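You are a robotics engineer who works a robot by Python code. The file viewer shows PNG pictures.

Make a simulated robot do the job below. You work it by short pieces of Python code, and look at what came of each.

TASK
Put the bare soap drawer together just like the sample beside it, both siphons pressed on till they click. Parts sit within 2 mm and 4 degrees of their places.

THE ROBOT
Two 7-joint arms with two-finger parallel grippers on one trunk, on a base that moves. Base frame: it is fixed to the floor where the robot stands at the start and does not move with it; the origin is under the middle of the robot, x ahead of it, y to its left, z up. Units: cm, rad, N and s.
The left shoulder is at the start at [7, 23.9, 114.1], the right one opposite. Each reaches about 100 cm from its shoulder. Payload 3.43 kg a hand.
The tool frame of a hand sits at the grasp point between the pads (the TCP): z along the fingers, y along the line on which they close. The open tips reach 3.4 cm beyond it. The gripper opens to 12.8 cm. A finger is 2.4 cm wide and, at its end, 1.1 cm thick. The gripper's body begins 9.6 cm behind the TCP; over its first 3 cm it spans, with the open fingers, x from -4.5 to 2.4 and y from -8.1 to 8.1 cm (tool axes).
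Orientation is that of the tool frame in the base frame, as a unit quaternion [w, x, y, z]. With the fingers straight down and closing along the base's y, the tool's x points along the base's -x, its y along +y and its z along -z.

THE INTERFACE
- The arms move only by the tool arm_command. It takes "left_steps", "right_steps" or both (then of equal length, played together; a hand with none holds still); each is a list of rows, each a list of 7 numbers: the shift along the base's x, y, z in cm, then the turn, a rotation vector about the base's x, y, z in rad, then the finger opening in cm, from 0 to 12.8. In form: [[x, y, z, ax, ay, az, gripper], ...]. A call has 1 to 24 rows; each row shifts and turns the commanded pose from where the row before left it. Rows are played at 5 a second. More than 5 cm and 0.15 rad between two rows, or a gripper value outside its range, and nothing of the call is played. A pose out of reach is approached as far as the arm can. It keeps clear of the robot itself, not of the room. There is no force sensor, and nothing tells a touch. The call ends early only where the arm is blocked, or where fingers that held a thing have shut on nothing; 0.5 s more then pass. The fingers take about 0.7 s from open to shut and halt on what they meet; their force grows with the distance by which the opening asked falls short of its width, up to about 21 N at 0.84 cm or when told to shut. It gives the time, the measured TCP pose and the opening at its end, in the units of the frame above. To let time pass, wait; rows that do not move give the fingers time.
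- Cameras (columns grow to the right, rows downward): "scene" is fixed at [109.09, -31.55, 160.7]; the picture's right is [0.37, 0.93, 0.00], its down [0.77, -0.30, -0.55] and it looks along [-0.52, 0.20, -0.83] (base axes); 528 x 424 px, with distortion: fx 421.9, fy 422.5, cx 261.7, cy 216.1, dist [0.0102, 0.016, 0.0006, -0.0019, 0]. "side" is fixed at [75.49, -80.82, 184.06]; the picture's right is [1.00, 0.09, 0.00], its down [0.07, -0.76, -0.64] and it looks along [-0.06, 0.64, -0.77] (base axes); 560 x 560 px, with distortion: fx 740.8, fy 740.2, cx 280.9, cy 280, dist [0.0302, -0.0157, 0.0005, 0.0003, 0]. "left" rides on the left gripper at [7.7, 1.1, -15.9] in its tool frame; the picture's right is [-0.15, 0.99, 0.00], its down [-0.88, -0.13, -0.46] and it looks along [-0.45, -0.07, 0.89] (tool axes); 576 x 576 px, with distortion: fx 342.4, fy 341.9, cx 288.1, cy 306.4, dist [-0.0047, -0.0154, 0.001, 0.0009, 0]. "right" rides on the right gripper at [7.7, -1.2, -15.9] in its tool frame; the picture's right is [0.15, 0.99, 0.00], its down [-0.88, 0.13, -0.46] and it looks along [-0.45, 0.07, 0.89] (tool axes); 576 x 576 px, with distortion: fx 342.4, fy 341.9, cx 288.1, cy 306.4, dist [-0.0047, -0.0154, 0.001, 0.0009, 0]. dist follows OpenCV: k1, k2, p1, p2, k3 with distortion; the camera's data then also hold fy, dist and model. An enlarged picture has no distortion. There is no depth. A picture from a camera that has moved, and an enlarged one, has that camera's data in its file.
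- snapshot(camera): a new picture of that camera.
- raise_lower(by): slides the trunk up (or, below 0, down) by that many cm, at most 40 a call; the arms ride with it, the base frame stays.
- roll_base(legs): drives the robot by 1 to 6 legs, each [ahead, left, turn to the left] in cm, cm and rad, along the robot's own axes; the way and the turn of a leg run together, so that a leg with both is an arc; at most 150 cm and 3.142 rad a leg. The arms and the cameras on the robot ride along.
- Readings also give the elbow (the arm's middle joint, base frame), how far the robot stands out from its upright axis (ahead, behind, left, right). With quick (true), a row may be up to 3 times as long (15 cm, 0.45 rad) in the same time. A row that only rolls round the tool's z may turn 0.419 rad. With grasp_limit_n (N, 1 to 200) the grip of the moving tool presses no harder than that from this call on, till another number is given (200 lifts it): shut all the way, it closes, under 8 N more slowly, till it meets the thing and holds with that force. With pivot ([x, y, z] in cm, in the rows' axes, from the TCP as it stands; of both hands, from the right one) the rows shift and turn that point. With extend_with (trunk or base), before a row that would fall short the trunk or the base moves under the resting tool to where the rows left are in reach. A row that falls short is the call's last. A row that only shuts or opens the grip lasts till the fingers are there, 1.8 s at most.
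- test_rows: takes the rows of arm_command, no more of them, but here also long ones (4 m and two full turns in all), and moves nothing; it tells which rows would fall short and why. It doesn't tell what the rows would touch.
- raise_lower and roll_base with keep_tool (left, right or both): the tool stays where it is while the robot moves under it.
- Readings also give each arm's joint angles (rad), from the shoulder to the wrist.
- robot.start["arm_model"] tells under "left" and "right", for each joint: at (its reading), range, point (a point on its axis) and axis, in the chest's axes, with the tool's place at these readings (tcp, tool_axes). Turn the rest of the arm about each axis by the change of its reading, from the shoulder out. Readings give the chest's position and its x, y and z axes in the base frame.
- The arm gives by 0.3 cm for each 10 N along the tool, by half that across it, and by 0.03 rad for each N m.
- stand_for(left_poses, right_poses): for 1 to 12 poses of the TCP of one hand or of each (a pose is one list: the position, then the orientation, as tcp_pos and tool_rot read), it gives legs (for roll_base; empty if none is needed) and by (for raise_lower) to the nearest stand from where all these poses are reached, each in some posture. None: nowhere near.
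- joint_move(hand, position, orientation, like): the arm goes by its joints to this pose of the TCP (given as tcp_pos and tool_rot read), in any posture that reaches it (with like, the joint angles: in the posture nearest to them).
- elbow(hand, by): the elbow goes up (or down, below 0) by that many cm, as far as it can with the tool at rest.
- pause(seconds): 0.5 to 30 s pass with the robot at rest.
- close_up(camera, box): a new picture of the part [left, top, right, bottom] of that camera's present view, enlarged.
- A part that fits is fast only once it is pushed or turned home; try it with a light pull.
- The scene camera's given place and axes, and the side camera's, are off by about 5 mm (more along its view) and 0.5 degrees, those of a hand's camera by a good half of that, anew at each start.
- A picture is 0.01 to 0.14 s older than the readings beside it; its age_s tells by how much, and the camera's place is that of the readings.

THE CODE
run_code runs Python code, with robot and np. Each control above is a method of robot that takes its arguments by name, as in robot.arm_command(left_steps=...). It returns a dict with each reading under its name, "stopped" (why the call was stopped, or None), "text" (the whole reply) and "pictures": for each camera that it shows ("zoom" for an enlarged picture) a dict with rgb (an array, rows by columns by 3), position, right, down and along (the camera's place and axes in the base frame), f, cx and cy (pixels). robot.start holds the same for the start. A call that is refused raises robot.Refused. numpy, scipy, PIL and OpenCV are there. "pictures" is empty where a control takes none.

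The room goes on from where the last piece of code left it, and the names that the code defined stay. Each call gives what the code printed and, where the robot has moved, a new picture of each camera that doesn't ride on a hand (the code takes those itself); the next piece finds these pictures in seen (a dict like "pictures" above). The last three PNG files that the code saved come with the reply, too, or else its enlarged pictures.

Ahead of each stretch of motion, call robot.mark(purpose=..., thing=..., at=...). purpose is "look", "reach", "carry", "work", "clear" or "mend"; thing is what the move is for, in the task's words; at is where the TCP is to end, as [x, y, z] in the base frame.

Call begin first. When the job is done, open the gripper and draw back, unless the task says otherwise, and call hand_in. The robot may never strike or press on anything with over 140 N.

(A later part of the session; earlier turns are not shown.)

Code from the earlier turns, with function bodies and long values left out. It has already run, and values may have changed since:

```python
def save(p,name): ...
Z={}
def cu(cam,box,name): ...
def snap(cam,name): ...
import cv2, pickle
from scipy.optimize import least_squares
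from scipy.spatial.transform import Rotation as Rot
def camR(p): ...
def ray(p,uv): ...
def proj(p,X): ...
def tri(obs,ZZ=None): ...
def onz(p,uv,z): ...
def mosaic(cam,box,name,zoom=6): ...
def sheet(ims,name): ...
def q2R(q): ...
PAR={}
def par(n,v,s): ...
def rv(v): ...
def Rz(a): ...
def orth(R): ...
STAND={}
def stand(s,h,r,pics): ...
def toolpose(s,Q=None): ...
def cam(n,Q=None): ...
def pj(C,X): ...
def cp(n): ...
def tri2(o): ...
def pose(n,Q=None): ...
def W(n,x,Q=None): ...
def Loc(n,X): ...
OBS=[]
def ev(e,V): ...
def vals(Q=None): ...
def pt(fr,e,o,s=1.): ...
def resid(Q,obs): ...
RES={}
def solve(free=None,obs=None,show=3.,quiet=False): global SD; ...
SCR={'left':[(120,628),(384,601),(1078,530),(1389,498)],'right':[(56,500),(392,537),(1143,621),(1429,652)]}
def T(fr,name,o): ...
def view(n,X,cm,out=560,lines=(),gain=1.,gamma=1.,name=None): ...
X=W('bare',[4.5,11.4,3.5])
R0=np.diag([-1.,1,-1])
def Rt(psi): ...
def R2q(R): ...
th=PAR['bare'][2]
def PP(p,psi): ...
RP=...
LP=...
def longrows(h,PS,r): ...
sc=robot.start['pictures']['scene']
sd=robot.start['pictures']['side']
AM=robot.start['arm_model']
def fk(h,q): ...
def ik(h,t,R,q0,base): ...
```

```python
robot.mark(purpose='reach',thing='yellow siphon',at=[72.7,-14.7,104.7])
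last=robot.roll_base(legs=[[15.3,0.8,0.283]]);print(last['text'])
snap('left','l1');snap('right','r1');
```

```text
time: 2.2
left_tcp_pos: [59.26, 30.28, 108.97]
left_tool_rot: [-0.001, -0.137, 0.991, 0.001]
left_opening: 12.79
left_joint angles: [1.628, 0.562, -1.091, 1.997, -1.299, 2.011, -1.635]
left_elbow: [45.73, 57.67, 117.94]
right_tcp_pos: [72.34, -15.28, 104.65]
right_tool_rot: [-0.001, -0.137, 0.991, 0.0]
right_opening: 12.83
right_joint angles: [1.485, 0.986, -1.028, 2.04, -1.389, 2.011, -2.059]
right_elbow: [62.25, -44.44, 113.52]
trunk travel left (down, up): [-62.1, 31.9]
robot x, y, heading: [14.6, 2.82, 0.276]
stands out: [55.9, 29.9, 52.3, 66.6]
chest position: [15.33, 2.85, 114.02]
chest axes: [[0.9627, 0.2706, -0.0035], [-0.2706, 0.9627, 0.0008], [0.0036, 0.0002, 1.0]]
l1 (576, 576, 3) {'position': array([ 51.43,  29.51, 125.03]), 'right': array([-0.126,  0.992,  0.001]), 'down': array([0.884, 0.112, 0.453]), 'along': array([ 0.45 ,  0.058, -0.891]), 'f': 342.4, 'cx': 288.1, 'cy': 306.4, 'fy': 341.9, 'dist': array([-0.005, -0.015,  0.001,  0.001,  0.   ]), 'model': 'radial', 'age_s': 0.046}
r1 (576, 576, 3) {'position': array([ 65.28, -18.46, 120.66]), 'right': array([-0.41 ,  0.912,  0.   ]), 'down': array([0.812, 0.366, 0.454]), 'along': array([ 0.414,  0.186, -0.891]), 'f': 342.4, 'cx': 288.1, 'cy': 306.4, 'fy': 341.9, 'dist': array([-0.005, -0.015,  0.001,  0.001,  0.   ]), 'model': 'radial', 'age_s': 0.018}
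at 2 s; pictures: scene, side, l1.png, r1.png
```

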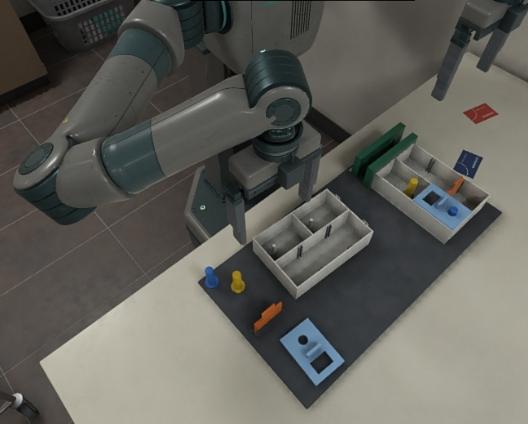

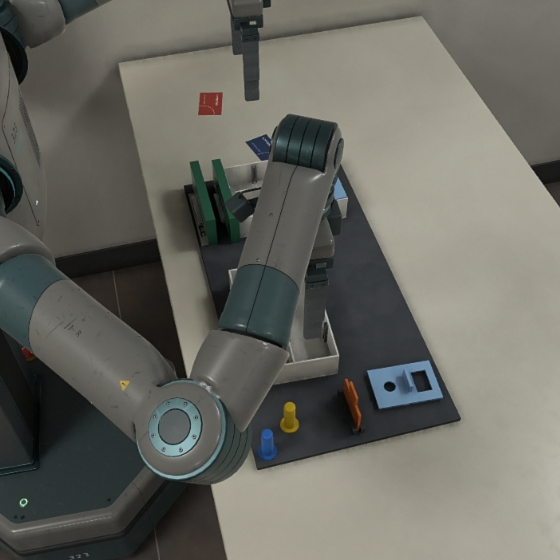

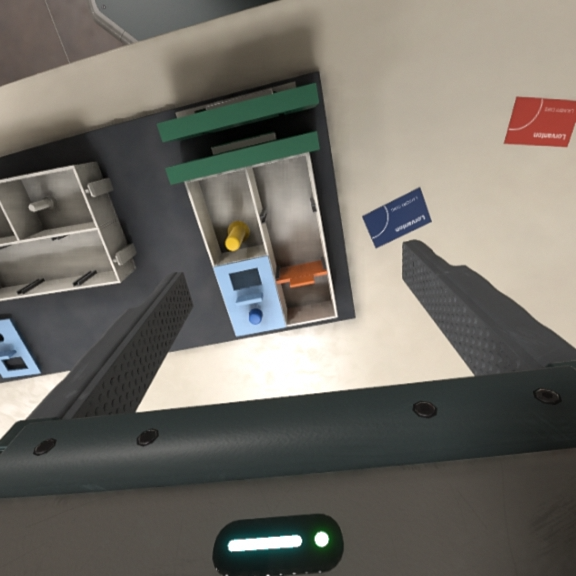

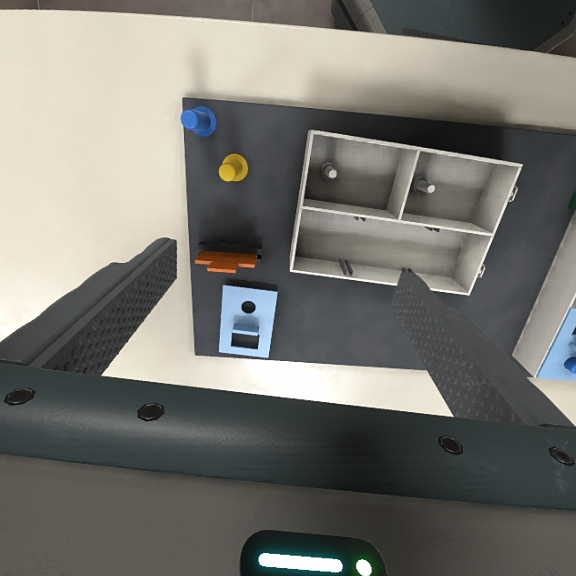

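```python
mosaic('right',[275,115,535,305],'R1_bare',zoom=5)
mosaic('right',[170,90,290,370],'R1_parts',zoom=4)
mosaic('left',[0,70,440,385],'L1',zoom=3.3)
stand('r1','right',last,['R1_bare','R1_parts']);stand('l1','left',last,['L1'])
```

```text
r1 tcp by cam [ 72.349 -15.279 104.744] reading [ 72.34 -15.28 104.65] drot [-0.001 -0.    -0.   ]
l1 tcp by cam [ 59.105  30.5   109.107] reading [ 59.26  30.28 108.97] drot [-0.001  0.001 -0.   ]
at 2 s; pictures: R1_bare.png, R1_parts.png, L1.png
```

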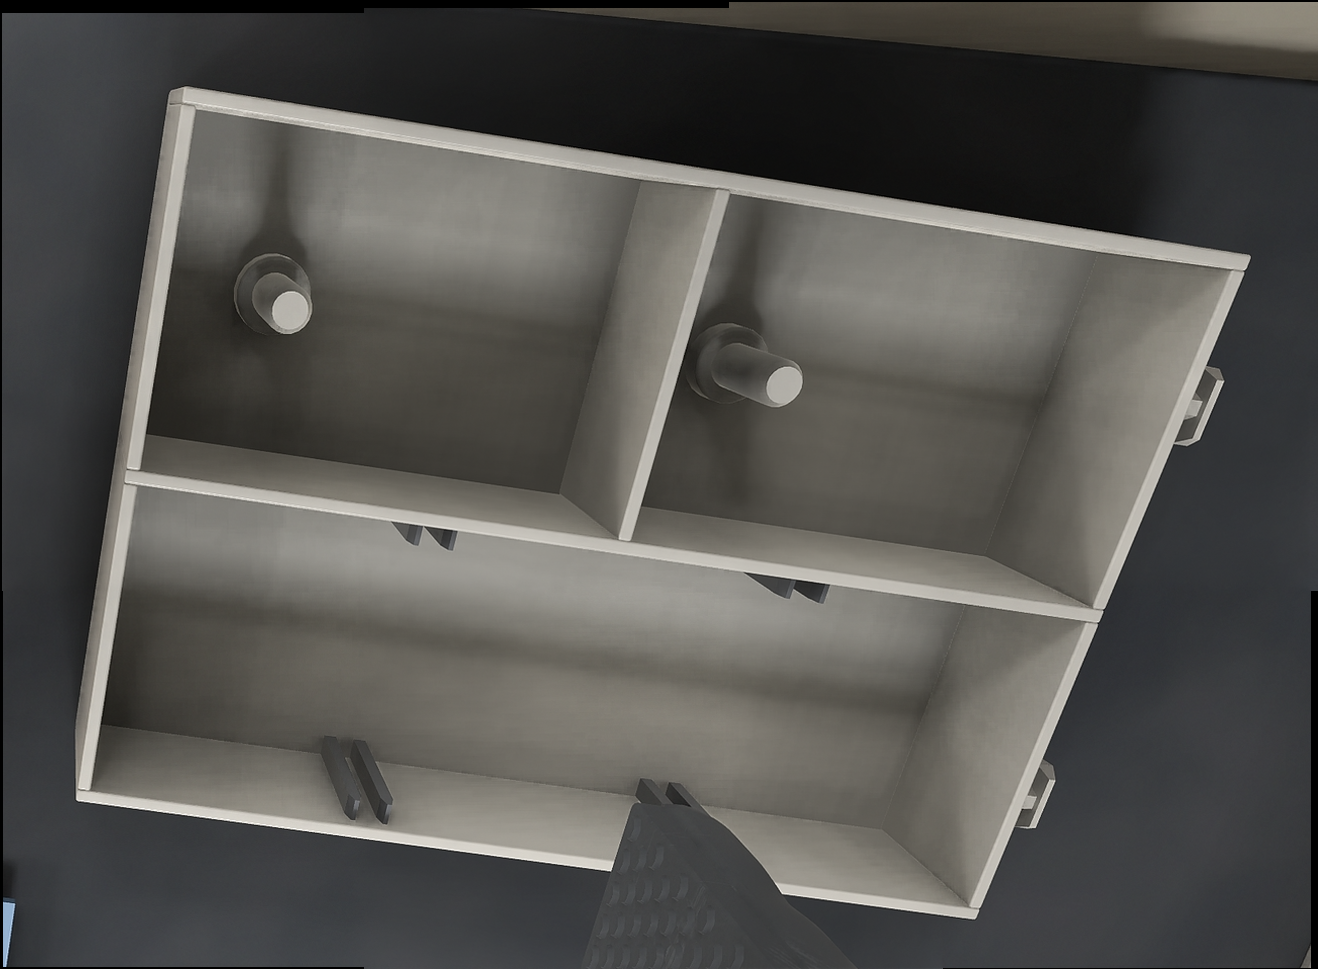

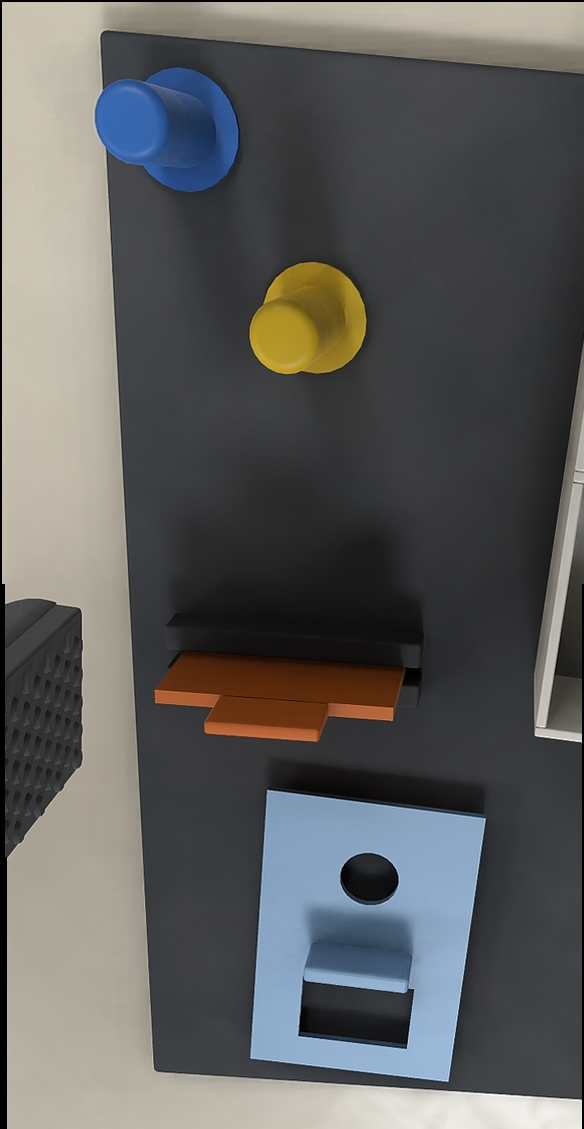

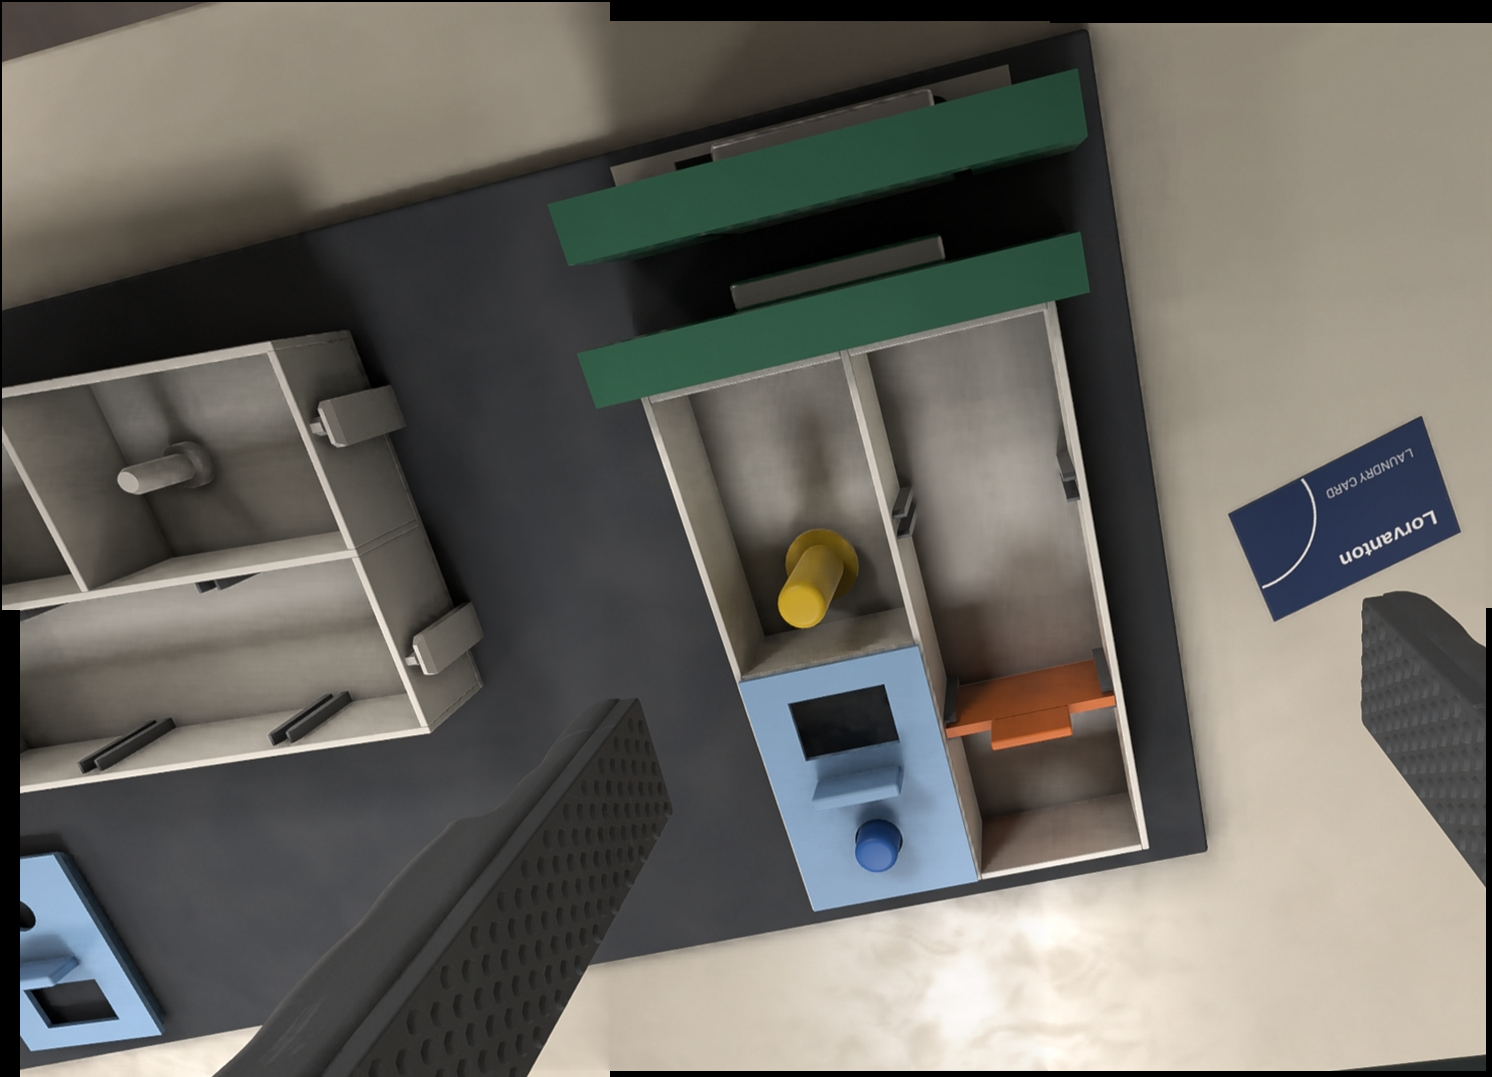

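```python
from scipy.ndimage import map_coordinates,gaussian_filter1d
n='R1_bare'
for e,uv in {'-dw,dl,dh':(1251,256),'dw,dl,dh':(976,919),'dw,-dl,dh':(77,800),'-dw,-dl,dh':(169,91),'mw,dl,dh':(1102,616),'mw,-dl,dh':(125,476),'px,pf,ph':(784.5,385.5),'px,pb,ph':(290.5,311)}.items(): pt('bare',e,{n:uv},1.2)
n='R1_parts'
for e,uv in {'cw,-cl,ch':(267,789),'-cw,-cl,ch':(486,818),'-cw,cl,ch':(448,1081),'cw,cl,ch':(250,1058),'0,chy,ch':(369.5,879)}.items(): pt('cover',e,{n:uv})
pt('blue','0,0,fz',{n:(187,130)},1.5);pt('yellow','0,0,fz',{n:(315,318)},1.5)
pt('blue','0,0,sh',{n:(124,121)},2.5);pt('yellow','0,0,sh',{n:(283,336)},2.5)
par('vw',3.47,.3);par('vt',.2,.1);par('vh',5,.3);par('vtw',1.6,.3);par('vth',7,.3)
par('divid',[81.1,-19.5,77,-1.23,0,0],[5,5,.15,5,.05,.002])
pt('divid','-vw,-vt,vh',{'S_parts':(598,147),'C_parts':(532,260),n:(395,708)})
pt('divid','-vw,vt,vh',{'S_parts':(612,144),'C_parts':(539,267),n:(393,721)})
pt('divid','vw,-vt,vh',{'S_parts':(680,368),'C_parts':(373,395),n:(155,689)})
pt('divid','vw,vt,vh',{'S_parts':(695,365),'C_parts':(380,402),n:(154,702)})
n='L1'
for e,uv in {'-dw,dl,dh':(272,342),'dw,dl,dh':(429,733),'-dw,dl,0':(349,330),'dw,dl,0':(483,685),'mw,dl,dh':(356,553),'px,pf,ph':(128,481)}.items(): pt('bare',e,{n:uv},1.2)
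for e,uv in {'gw,gt,gh':(1078,68),'gw,-gt,gh':(1087,136),'-gw,gt,gh':(547,205),'-gw,-gt,gh':(568,265)}.items(): pt('green',e,{n:uv})
for e,uv in {'gw,gy+gt,gh+gz':(1081,232),'gw,gy-gt,gh+gz':(1090,292),'-gw,gy+gt,gh+gz':(577,354),'-gw,gy-gt,gh+gz':(596,408),'dw,-dl,dh':(1148,848),'scx-cw,scy-cl,scz':(814,911),'scx+cw,scy-cl,scz':(978,880),'scx+cw,scy+cl,scz':(919,648),'scx-cw,scy+cl,scz':(739,684)}.items(): pt('samp',e,{n:uv})
pt('samp','px,pf,ssh',{n:(801,607)},2);pt('samp','px,pb,ssh',{n:(877,855)},2)
for i,uv in enumerate([(1422,416),(1274,621),(1461,532)]):pt(None,'k%d'%i,{n:uv})
pt('cover','-cw,-cl,ch',{n:(55,853)},1.5);pt('cover','-cw,cl,ch',{n:(151,1037)},1.5)
solve(show=2.5,quiet=True)
def edge(n,a,b,w=4,N=12,thr=4,rng=(.1,.9),chroma=False):
    im=Z[n]['rgb'];d=(b-a)/np.linalg.norm(b-a);nn=np.array([-d[1],d[0]]);out=[];ss=np.arange(-w-3,w+3.01,.25)
    for f in np.linspace(*rng,N):
        c=a+f*(b-a);g=c+ss[:,None,None]*nn+np.arange(-3,4)[None,:,None]*d
        if g.min()<4 or g[...,0].max()>im.shape[1]-5 or g[...,1].max()>im.shape[0]-5:continue
        pr=cv2.remap(im,g[...,0].astype(np.float32),g[...,1].astype(np.float32),cv2.INTER_LINEAR).astype(float).mean(1)
        if chroma: pr=300*(pr+4)/(pr+4).sum(1,keepdims=True)
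        gr=np.linalg.norm(gaussian_filter1d(pr,3,axis=0,order=1),axis=1)*4
        i=12+np.argmax(gr[12:-12])
        if gr[i]<thr or i==12 or i==len(ss)-13:continue
        o=.5*(gr[i-1]-gr[i+1])/(gr[i-1]-2*gr[i]+gr[i+1]);out.append(c+(ss[i]+.25*o)*nn)
    return np.array(out).reshape(-1,2)
def ln(fr,A,B,n,s=2.,to=None,**k):
    e='(%s),(%s)'%(A,B);a,b=pj(cam(n),W(fr,ev(e,vals())));u=edge(n,a,b,**k)
    if len(u)>1:(OBS if to is None else to).append(('l',n,fr,e,u,s))
def rcyl(C,X,E,R,uv):
    d=np.c_[(uv-np.array(C[3:]))/C[2],np.ones(len(uv))]@C[1];ax=(X[1]-X[0])/np.linalg.norm(X[1]-X[0]);m=np.cross(d,ax);m/=np.linalg.norm(m,axis=1,keepdims=True)
    return (np.abs(m@(X[0]-C[0]))-E[0,3])*C[2]/((X.mean(0)-C[0])@C[1][2])
RES['c']=rcyl
def sil(C,X,r):
    ax=(X[1]-X[0])/np.linalg.norm(X[1]-X[0]);v=C[0]-X[0];v=v-ax*(v@ax);D=np.linalg.norm(v);v/=D;u=np.cross(ax,v)
    return [X+r*(v*r/D+sg*u*np.sqrt(1-r*r/D/D)) for sg in(1,-1)]
def cyl(fr,A,B,r,n,s=2.,to=None,**k):
    e='(%s,%s),(%s,%s)'%(A,r,B,r);E=ev(e,vals());C=cam(n)
    for L in sil(C,W(fr,E[:,:3]),E[0,3]):
        u=edge(n,*pj(C,L),**k)
        if len(u)>1:(OBS if to is None else to).append(('c',n,fr,e,u,s))
def rcir(C,X,E,R,uv):
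    d=np.c_[(uv-np.array(C[3:]))/C[2],np.ones(len(uv))]@C[1];z=R[:,2];p=C[0]+d*((X-C[0])@z/(d@z))[:,None]-X
    u=p/np.linalg.norm(p,axis=1,keepdims=True);a=pj(C,X+E[3]*u);b=pj(C,X+E[3]*u+.01*np.cross(z,u));t=(b-a)/np.linalg.norm(b-a,axis=1,keepdims=True)
    return (uv-a)[:,0]*t[:,1]-(uv-a)[:,1]*t[:,0]
RES['o']=rcir
def cir(fr,A,r,n,s=2.,to=None,N=20,ang=(0,360),**k):
    e='%s,%s'%(A,r);E=ev(e,vals());C=cam(n);v=Loc(fr,C[0])-E[:3];a0=np.arctan2(v[1],v[0]);U=[]
    for a in a0+np.radians(np.linspace(*ang,N,endpoint=False)+(ang[1]-ang[0])/N/2):
        u=np.array([np.cos(a),np.sin(a),0]);t=np.array([-u[1],u[0],0])*.01
        U.append(edge(n,*pj(C,W(fr,[E[:3]+E[3]*u-t,E[:3]+E[3]*u+t])),N=1,rng=(.5,.5),**k))
    U=np.vstack(U)
    if len(U)>1:(OBS if to is None else to).append(('o',n,fr,e,U,s))
par('sr',.9,.1);par('fr',1.5,.2);par('pr',.39,.1)
for f in('blue','yellow'):
    for n in('S_parts','C_parts','R_parts','R1_parts'):
        cyl(f,'0,0,2.5','0,0,5.5','sr',n,N=8,chroma=True,w=3) if n!='R1_parts' else None
        cir(f,'0,0,fz','fr',n,ang=(90,125),N=4,chroma=True,w=3);cir(f,'0,0,fz','fr',n,ang=(235,270),N=4,chroma=True,w=3)
        cir(f,'0,0,0','fr',n,ang=(-80,80),N=10,chroma=True,w=3)
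for n in('S_bare','C_bare','R1_bare'):
    cir('bare','px,pf,ph','pr',n,w=2.5,N=12);cir('bare','px,pb,ph','pr',n,w=2.5,N=12)
solve(show=2)
```

```text
rms 0.9482591404273731
  big ('p', 'R1_bare', 'bare', '-dw,-dl,dh') [11.815 -2.251]
  big ('p', 'L1', 'cover', '-cw,cl,ch') [ 6.12  -1.687]
rms 0.762759677666654
  big ('p', 'S_samp', 'samp', '-dw,dl,dh') [-3.254  0.726]
  big ('p', 'L_samp', 'green', '-gw,gt,gh') [-1.05   3.426]
  big ('p', 'R1_bare', 'bare', '-dw,-dl,dh') [11.958 -2.384]
  big ('p', 'L1', 'cover', '-cw,cl,ch') [ 6.298 -1.722]
cam_side [-0.024  0.14   0.142  0.003  0.002 -0.006  0.   ] +- [0.136 0.116 0.282 0.001 0.001 0.001 0.002]
cam_scene [ 0.059 -0.529 -0.22  -0.001  0.003 -0.006 -0.   ] +- [0.119 0.114 0.205 0.001 0.001 0.001 0.002]
cam_left [-0.209 -0.035  0.135  0.002  0.003  0.006  0.   ] +- [0.025 0.041 0.087 0.001 0.001 0.001 0.001]
cam_right [ 0.041  0.104  0.659 -0.006  0.003  0.     0.002] +- [0.029 0.041 0.084 0.002 0.001 0.001 0.001]
zmat [76.956] +- [0.091]
bare [68.406 -3.805  0.283] +- [0.052 0.047 0.001]
samp [66.127 28.235  1.914] +- [0.061 0.067 0.001]
green [50.532 23.398  1.915] +- [0.056 0.061 0.001]
cover [ 89.801 -13.874  -1.292] +- [0.075 0.063 0.002]
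divid [ 81.176 -19.495  76.977  -1.23    0.022  -0.001] +- [0.22  0.096 0.135 0.003 0.045 0.002]
dw [7.472] +- [0.013]
dl [10.987] +- [0.018]
dh [5.391] +- [0.019]
mw [0.001] +- [0.012]
px [-3.681] +- [0.011]
pf [2.858] +- [0.014]
pb [-7.983] +- [0.018]
ph [4.326] +- [0.023]
gw [8.594] +- [0.016]
gt [0.895] +- [0.006]
gh [6.94] +- [0.027]
gy [11.943] +- [0.027]
gz [0.076] +- [0.023]
cw [3.673] +- [0.009]
cl [5.414] +- [0.011]
ch [0.906] +- [0.036]
chy [-2.568] +- [0.021]
scx [-3.677] +- [0.018]
scy [-5.428] +- [0.02]
scz [5.696] +- [0.028]
sh [5.944] +- [0.059]
ssh [7.031] +- [0.055]
blue [ 68.27  -27.542  -0.   ] +- [0.061 0.064 0.01 ]
yellow [ 71.305 -22.604  -0.   ] +- [0.06 0.06 0.01]
st_l0 [-0.035  0.019  0.012 -0.     0.001  0.   ] +- [0.052 0.053 0.049 0.001 0.001 0.001]
st_r0 [ 0.026 -0.028 -0.018  0.    -0.     0.001] +- [0.061 0.064 0.056 0.001 0.002 0.001]
fz [0.227] +- [0.039]
k0 [55.877 47.602 76.023] +- [0.076 0.11  0.118]
k1 [65.193 43.723 75.996] +- [0.074 0.1   0.112]
k2 [60.245 50.666 76.056] +- [0.08  0.116 0.124]
fx [1.162] +- [0.014]
fy [6.491] +- [0.022]
fzz [3.384] +- [0.057]
sx [2.354] +- [0.097]
sy1 [2.916] +- [0.055]
sy2 [5.322] +- [0.099]
sz [-10.554] +- [0.113]
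st_r1 [-0.001  0.027 -0.013 -0.    -0.    -0.   ] +- [0.056 0.054 0.051 0.001 0.002 0.001]
st_l1 [ 0.023 -0.02   0.017 -0.    -0.     0.   ] +- [0.058 0.064 0.051 0.001 0.002 0.001]
vw [3.48] +- [0.011]
vt [0.19] +- [0.009]
vh [4.91] +- [0.152]
vtw [1.6] +- [0.3]
vth [7.] +- [0.3]
sr [0.908] +- [0.007]
fr [1.526] +- [0.007]
pr [0.383] +- [0.007]
at 2 s; pictures: none, as the robot has not moved
```

```python
OBS[:]=[o for o in OBS if o[:4] not in[('p','R1_bare','bare','-dw,-dl,dh'),('p','L1','cover','-cw,cl,ch'),('p','S_samp','samp','-dw,dl,dh'),('p','L_samp','green','-gw,gt,gh')]]
from scipy.interpolate import PchipInterpolator
CUR={'right':list(pose('r1'))+[12.8],'left':list(pose('l1'))+[12.8]}
def plan(h,wps,v=3.6,w=.125,nmin=2,rnd=2.5):
    t0,R0_,g0=CUR[h];K=[np.r_[t0,0,0,0,g0]]
    for t,R,g in wps:
        K.append(np.r_[t,Rot.from_matrix(R@R0_.T).as_rotvec() if R is not None else K[-1][3:6],g if g is not None else K[-1][6]])
    K=np.array(K);D=lambda a:np.maximum(np.linalg.norm(a[...,:3],axis=-1)/v,np.linalg.norm(a[...,3:6],axis=-1)/w)+1e-9
    pts=[K[0]]
    for i in range(1,len(K)-1):
        la,lb=np.linalg.norm(K[i,:3]-K[i-1,:3]),np.linalg.norm(K[i+1,:3]-K[i,:3])
        a=K[i]+(K[i-1]-K[i])*min(.45,rnd/la);b=K[i]+(K[i+1]-K[i])*min(.45,rnd/lb)
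        pts+=[(1-s)**2*a+2*s*(1-s)*K[i]+s*s*b for s in np.linspace(0,1,12)]
    pts=np.array(pts+[K[-1]]);S=np.r_[0,np.cumsum(D(np.diff(pts,axis=0)))]
    n=nmin
    while True:
        i=np.arange(n);sp=np.minimum(1,np.minimum((i+.8)/2.8,(n-i-.4)/3.))
        if sp.sum()>=S[-1]:break
        n+=1
    s=np.r_[0,np.cumsum(sp)]/sp.sum()*S[-1];Q=np.stack([np.interp(s,S,pts[:,j]) for j in range(7)],1)
    rows=[[float(x) for x in np.r_[b[:3]-a[:3],Rot.from_matrix(rv(b[3:6])@rv(a[3:6]).T).as_rotvec(),np.clip(b[6],0,12.8)]] for a,b in zip(Q[:-1],Q[1:])]
    return rows,[K[-1,:3],rv(K[-1,3:6])@R0_,K[-1,6]]
def rep(h,r):
    R=q2R(r[h+'_tool_rot'])
    print('stopped',r['stopped'],'| t',r['time'],'| tcp',r[h+'_tcp_pos'],'err',np.array(r[h+'_tcp_pos'])-CUR[h][0],'rot err',Rot.from_matrix(R@CUR[h][1].T).as_rotvec(),'| open',r[h+'_opening'],'| q',r[h+'_joint angles'],'| chest',r['chest position'])
def go(h,wps,lim=None,**k):
    global last
    rows,end=plan(h,wps,**k);kw={h+'_steps':rows}
    if lim:kw['grasp_limit_n']=lim
    last=robot.arm_command(**kw);CUR[h]=end;print(len(rows),'rows',end=' ');rep(h,last)
    if last['stopped']:print(last['text'])
    return last
def grip(h,g,lim=None):
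    global last
    kw={h+'_steps':[[0,0,0,0,0,0,g]]}
    if lim:kw['grasp_limit_n']=lim
    last=robot.arm_command(**kw);CUR[h][2]=g;rep(h,last);return last
th=PAR['bare'][2];RD=Rt(th)
tg=W('yellow',[0,0,6+1+3.4])
robot.mark(purpose='reach',thing='yellow siphon',at=[float(v) for v in W('yellow',[0,0,6.9])])
go('right',[(tg,RD,4.0)])
snap('right','r2');mosaic('right',[190,120,576,380],'R2',zoom=3.5);stand('r2','right',last,['R2'])
```

```text
8 rows stopped None | t 5.2 | tcp [71.23, -22.57, 87.53] err [-0.075  0.034  0.174] rot err [ 0.    -0.002 -0.   ] | open 4.0 | q [1.299, 1.25, -1.316, 2.149, -1.651, 1.611, -2.265] | chest [15.37, 2.88, 113.78]
r2 (576, 576, 3) {'position': array([ 63.87, -25.85, 103.5 ]), 'right': array([-0.417,  0.909, -0.002]), 'down': array([0.808, 0.372, 0.457]), 'along': array([ 0.416,  0.189, -0.889]), 'f': 342.4, 'cx': 288.1, 'cy': 306.4, 'fy': 341.9, 'dist': array([-0.005, -0.015,  0.001,  0.001,  0.   ]), 'model': 'radial', 'age_s': 0.037}
r2 tcp by cam [ 70.982 -22.63   87.611] reading [ 71.23 -22.57  87.53] drot [-0.002 -0.    -0.001]
at 5 s; pictures: scene, side, r2.png, R2.png
```

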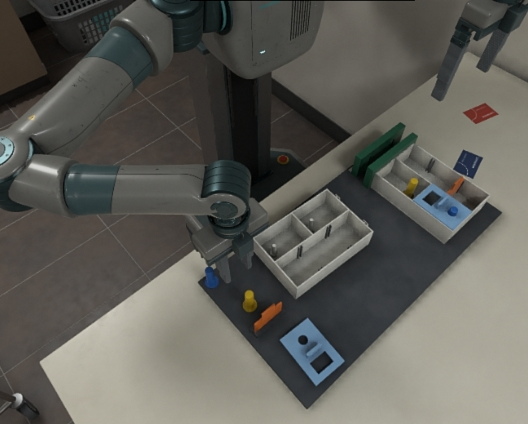

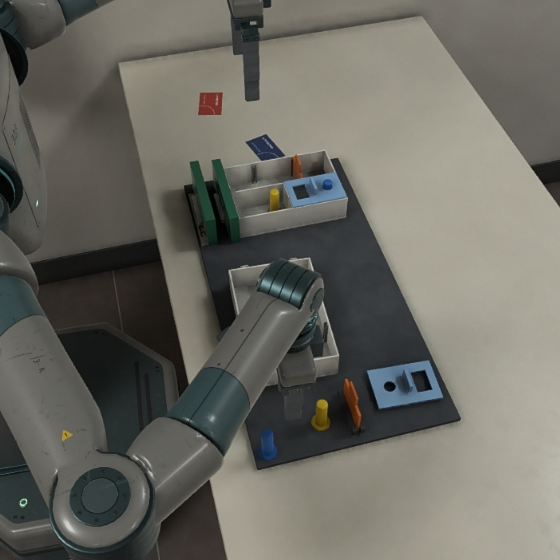

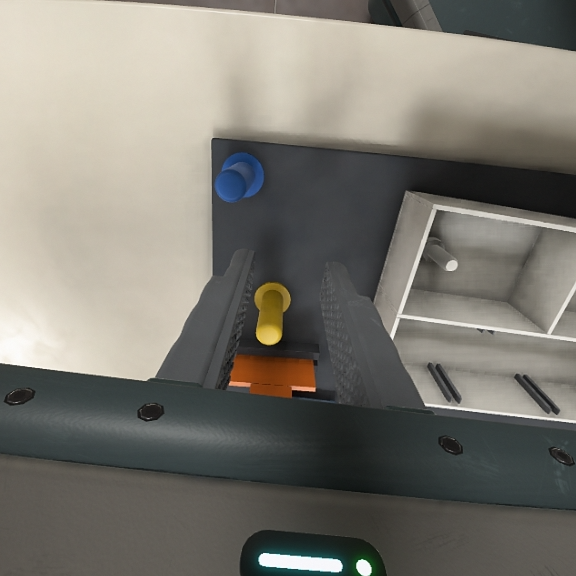

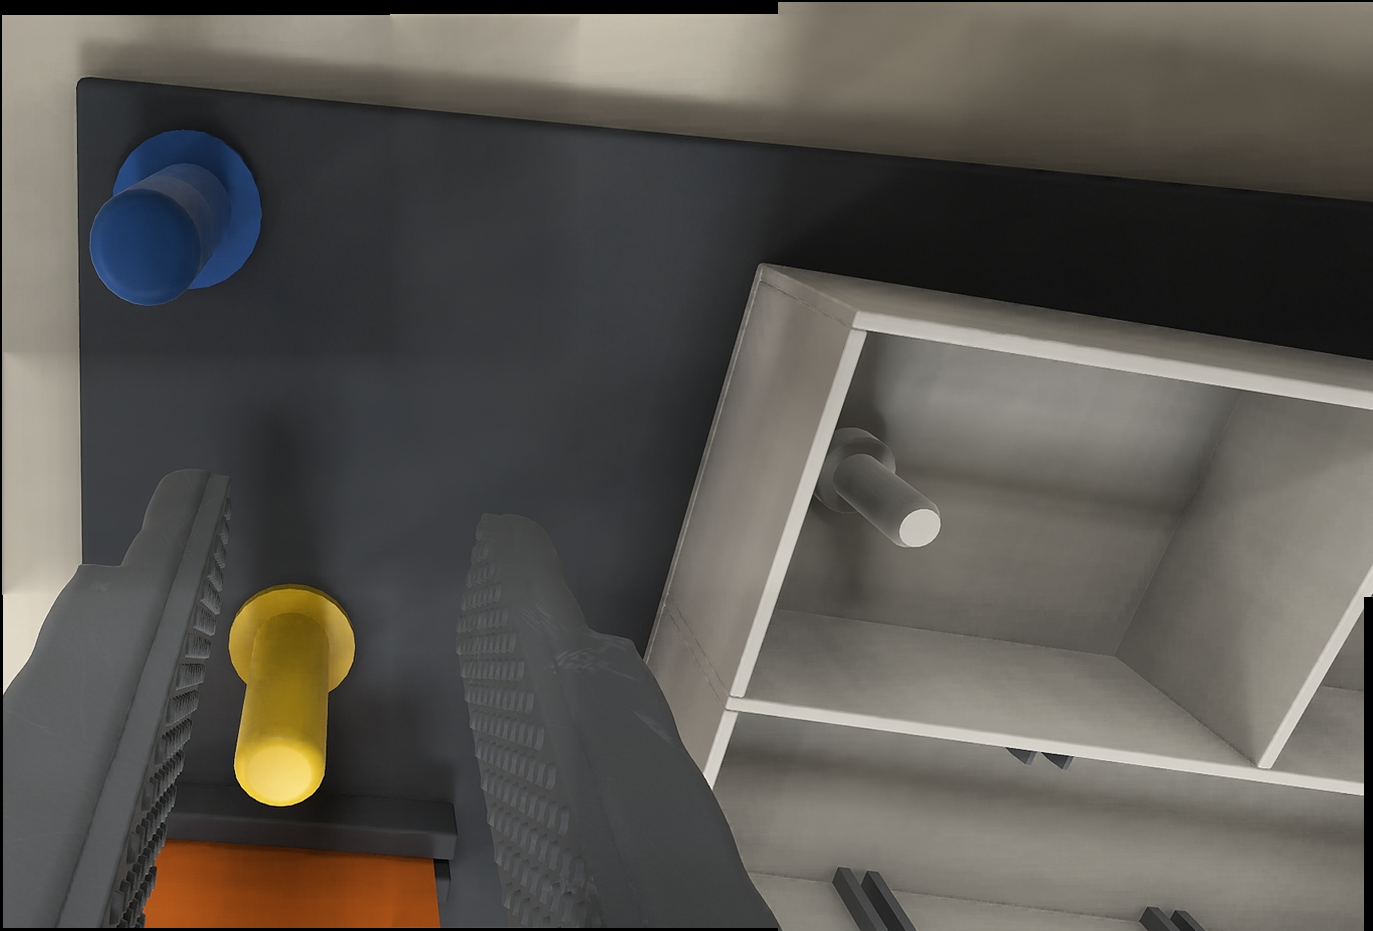

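```python
mosaic('side',[245,355,465,475],'S2');mosaic('scene',[192,235,350,412],'C2')
par('yellow2',list(onz(cp('R2'),(292,642),77.2)[:2])+[0],[5,5,.01])
n='R2'
for e,uv in {'-dw,-dl,dh':(856,312),'-dw,-dl,0':(760,263),'mw,-dl,dh':(728,703),'px,pb,ph':(920,528)}.items(): pt('bare',e,{n:uv},1.2)
pt('blue','0,0,fz',{n:(187,209)},2);pt('yellow2','0,0,fz',{n:(292,643)},2);pt('yellow2','0,0,sh',{n:(279,778)},2.5)
solve(['st_r2','yellow2'])
def circ(fr,c,r):
    a=np.linspace(0,2*np.pi,50);return W(fr,np.array(c)+r*np.c_[np.cos(a),np.sin(a),0*a])
def rect(fr,x0,x1,y0,y1,z): return W(fr,[[x0,y0,z],[x1,y0,z],[x1,y1,z],[x0,y1,z],[x0,y0,z]])
V=vals()
L=[circ('yellow2',[0,0,.23],1.52),circ('yellow2',[0,0,5.7],.9),circ('blue',[0,0,.23],1.52),rect('cover',-V['cw'],V['cw'],-V['cl'],V['cl'],V['ch']),rect('divid',-V['vw'],V['vw'],-.19,.19,V['vh']),rect('bare',-V['dw'],V['dw'],-V['dl'],V['dl'],V['dh'])]
sheet([view('S2',[81,-20,78],34,800,L),view('C2',[80,-19,78],34,800,L)],'a.png')
```

```text
rms 0.5445976990222323
st_r2 [ 0.11   0.008 -0.002 -0.    -0.002  0.   ] +- [0.02  0.027 0.043 0.002 0.002 0.002]
yellow2 [ 76.292 -21.738   0.   ] +- [0.052 0.042 0.01 ]
[(800, 800, 3), (800, 800, 3)]
at 5 s; pictures: S2.png, C2.png, a.png
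```

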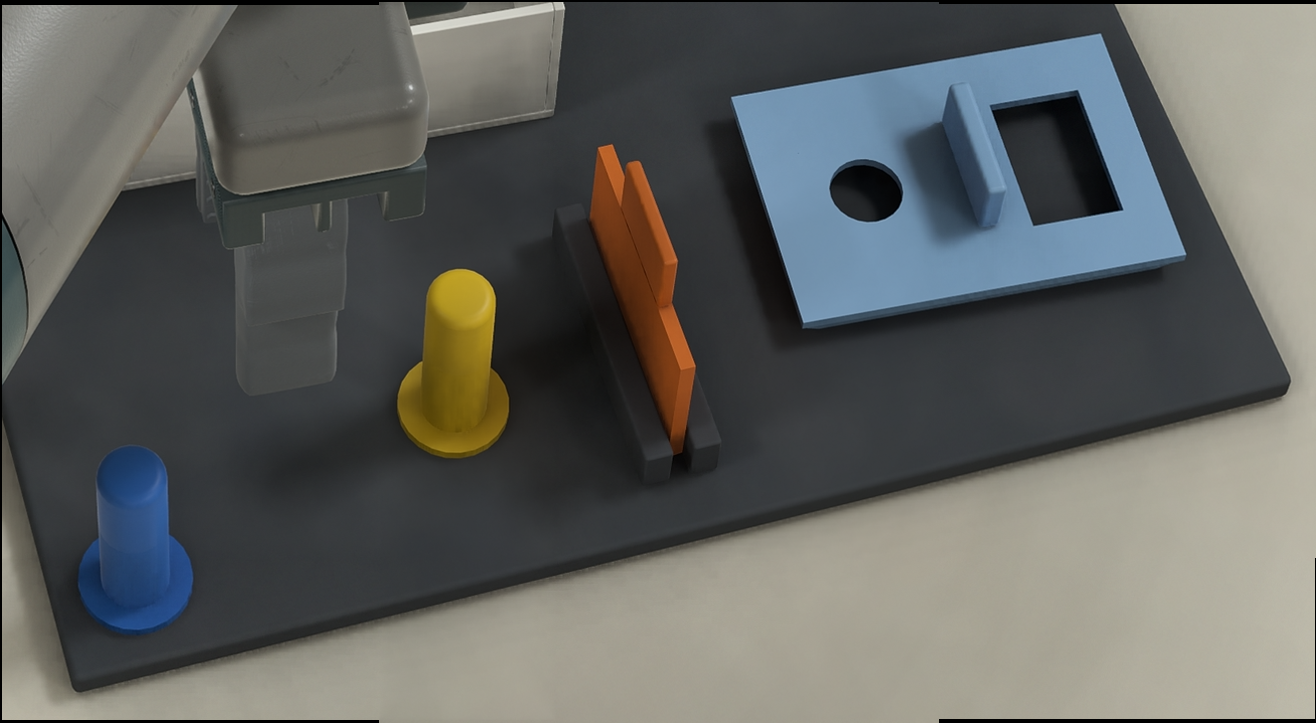

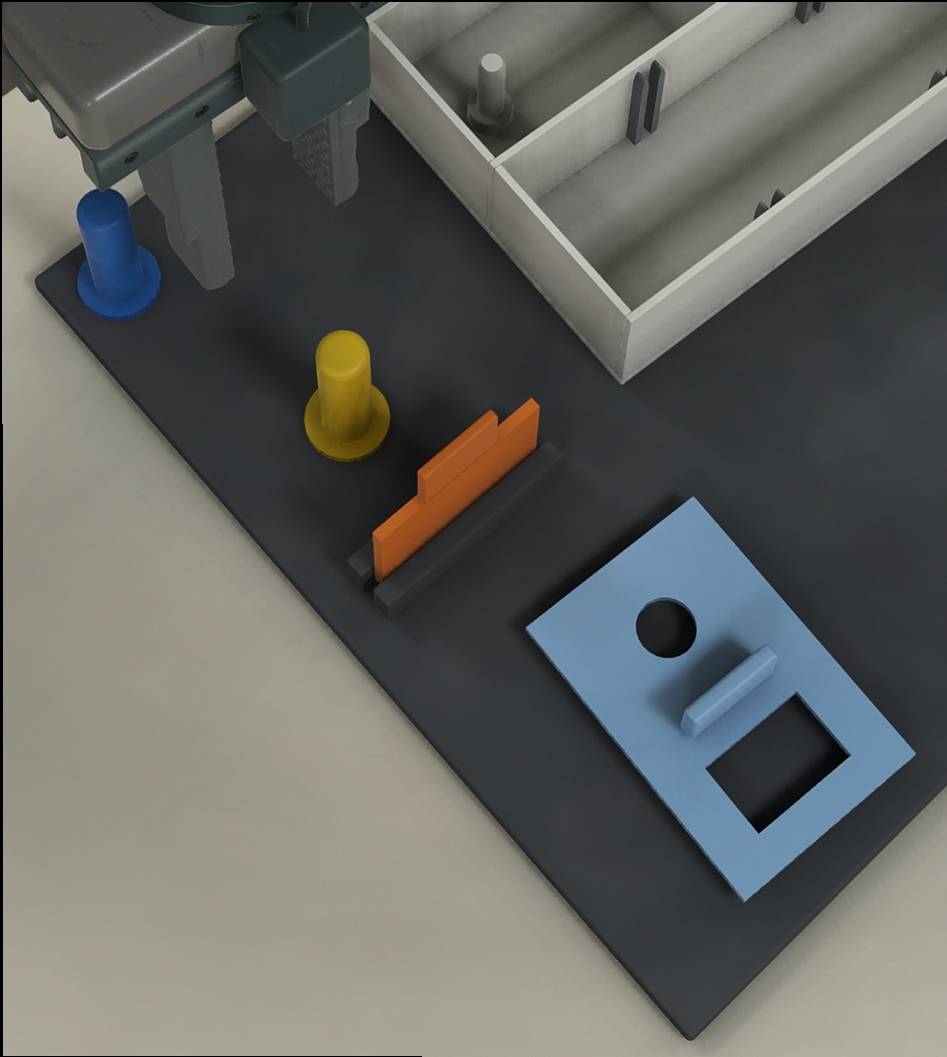

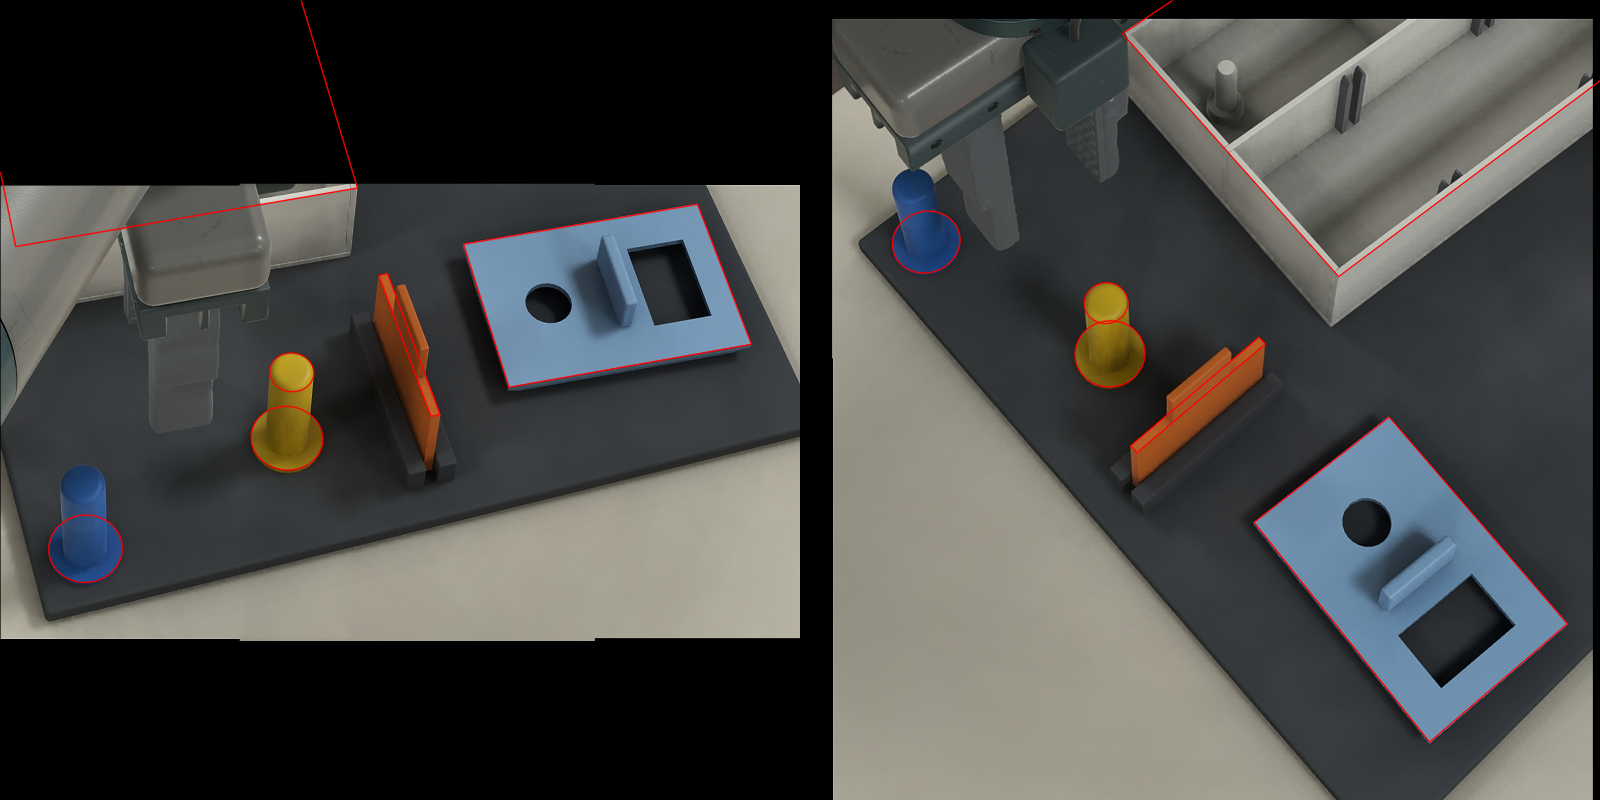

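```python
par('sx2',-2.35,.2)
E4=['sx2,-sy2,sz','sx2,-sy1,sz','sx2,sy1,sz','sx2,sy2,sz']
Z['C_rf']['stand']='r0'
for s,n,L in(('r2','C2',[(131,158),(202,111)]),('r0','C_rf',[(116,160),(208,136),(429,78),(517,56)]),('l0','C_lf',[(227,74),(301,56)])):
    for e,uv in zip(E4,L):pt(s,e,{n:uv},1.2)
def siph_obs(f,n,to=None,body=True,w=3):
    if body:cyl(f,'0,0,2.5','0,0,5.5','sr',n,N=8,chroma=True,w=w,to=to)
    cir(f,'0,0,fz','fr',n,ang=(90,125),N=4,chroma=True,w=w,to=to);cir(f,'0,0,fz','fr',n,ang=(235,270),N=4,chroma=True,w=w,to=to)
    cir(f,'0,0,0','fr',n,ang=(-80,80),N=10,chroma=True,w=w,to=to)
for n in('S2','C2','R2'):siph_obs('yellow2',n)
solve(show=2,quiet=True)
for k in['cam_right','zmat','bare','yellow2','sx','sx2','sz','fzz','sh']:print(k,PAR[k],SD[k])
def off(s):
    t,R=pose(s);h=STAND[s]['h'];print(s,'true',t,'minus cmd',t-CUR[h][0],'rot',Rot.from_matrix(R@CUR[h][1].T).as_rotvec());return t-CUR[h][0]
d=off('r2')
g=W('yellow2',[0,0,6-2.5+3.4])
robot.mark(purpose='reach',thing='yellow siphon',at=[float(v) for v in g])
go('right',[(g-d+[-.6,-.17,3.0],RD,4.0),(g-d,RD,3.4)],v=2.2)
snap('right','r3');mosaic('right',[190,120,576,380],'R3',zoom=3.5);stand('r3','right',last,['R3'])
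```

```text
rms 0.5157587430545139
  big ('p', 'C_bare', 'bare', '-dw,-dl,dh') [-0.678 -2.898]
cam_right [ 0.036  0.102  0.665 -0.006  0.002  0.     0.001] [0.014 0.04  0.072 0.001 0.001 0.001 0.001]
zmat [77.002] [0.084]
bare [68.366 -3.821  0.282] [0.045 0.041 0.001]
yellow2 [ 76.236 -21.742  -0.   ] [0.053 0.049 0.01 ]
sx [2.344] [0.032]
sx2 [-2.364] [0.047]
sz [-10.538] [0.069]
fzz [3.384] [0.057]
sh [5.974] [0.053]
r2 true [ 71.187 -22.581  87.567] minus cmd [-0.118  0.023  0.211] rot [-0.001 -0.002 -0.   ]
6 rows stopped None | t 6.8 | tcp [76.24, -21.72, 83.69] err [-0.113  0.045 -0.001] rot err [ 0.001  0.004 -0.002] | open 3.49 | q [1.262, 1.162, -1.356, 1.97, -1.71, 1.553, -2.354] | chest [15.38, 2.87, 114.07]
r3 (576, 576, 3) {'position': array([ 69.13, -24.86,  99.84]), 'right': array([-0.417,  0.909,  0.002]), 'down': array([0.81 , 0.371, 0.454]), 'along': array([ 0.412,  0.191, -0.891]), 'f': 342.4, 'cx': 288.1, 'cy': 306.4, 'fy': 341.9, 'dist': array([-0.005, -0.015,  0.001,  0.001,  0.   ]), 'model': 'radial', 'age_s': 0.037}
r3 tcp by cam [ 76.157 -21.607  83.92 ] reading [ 76.24 -21.72  83.69] drot [-0.001 -0.001  0.001]
at 7 s; pictures: scene, side, r3.png, R3.png
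```

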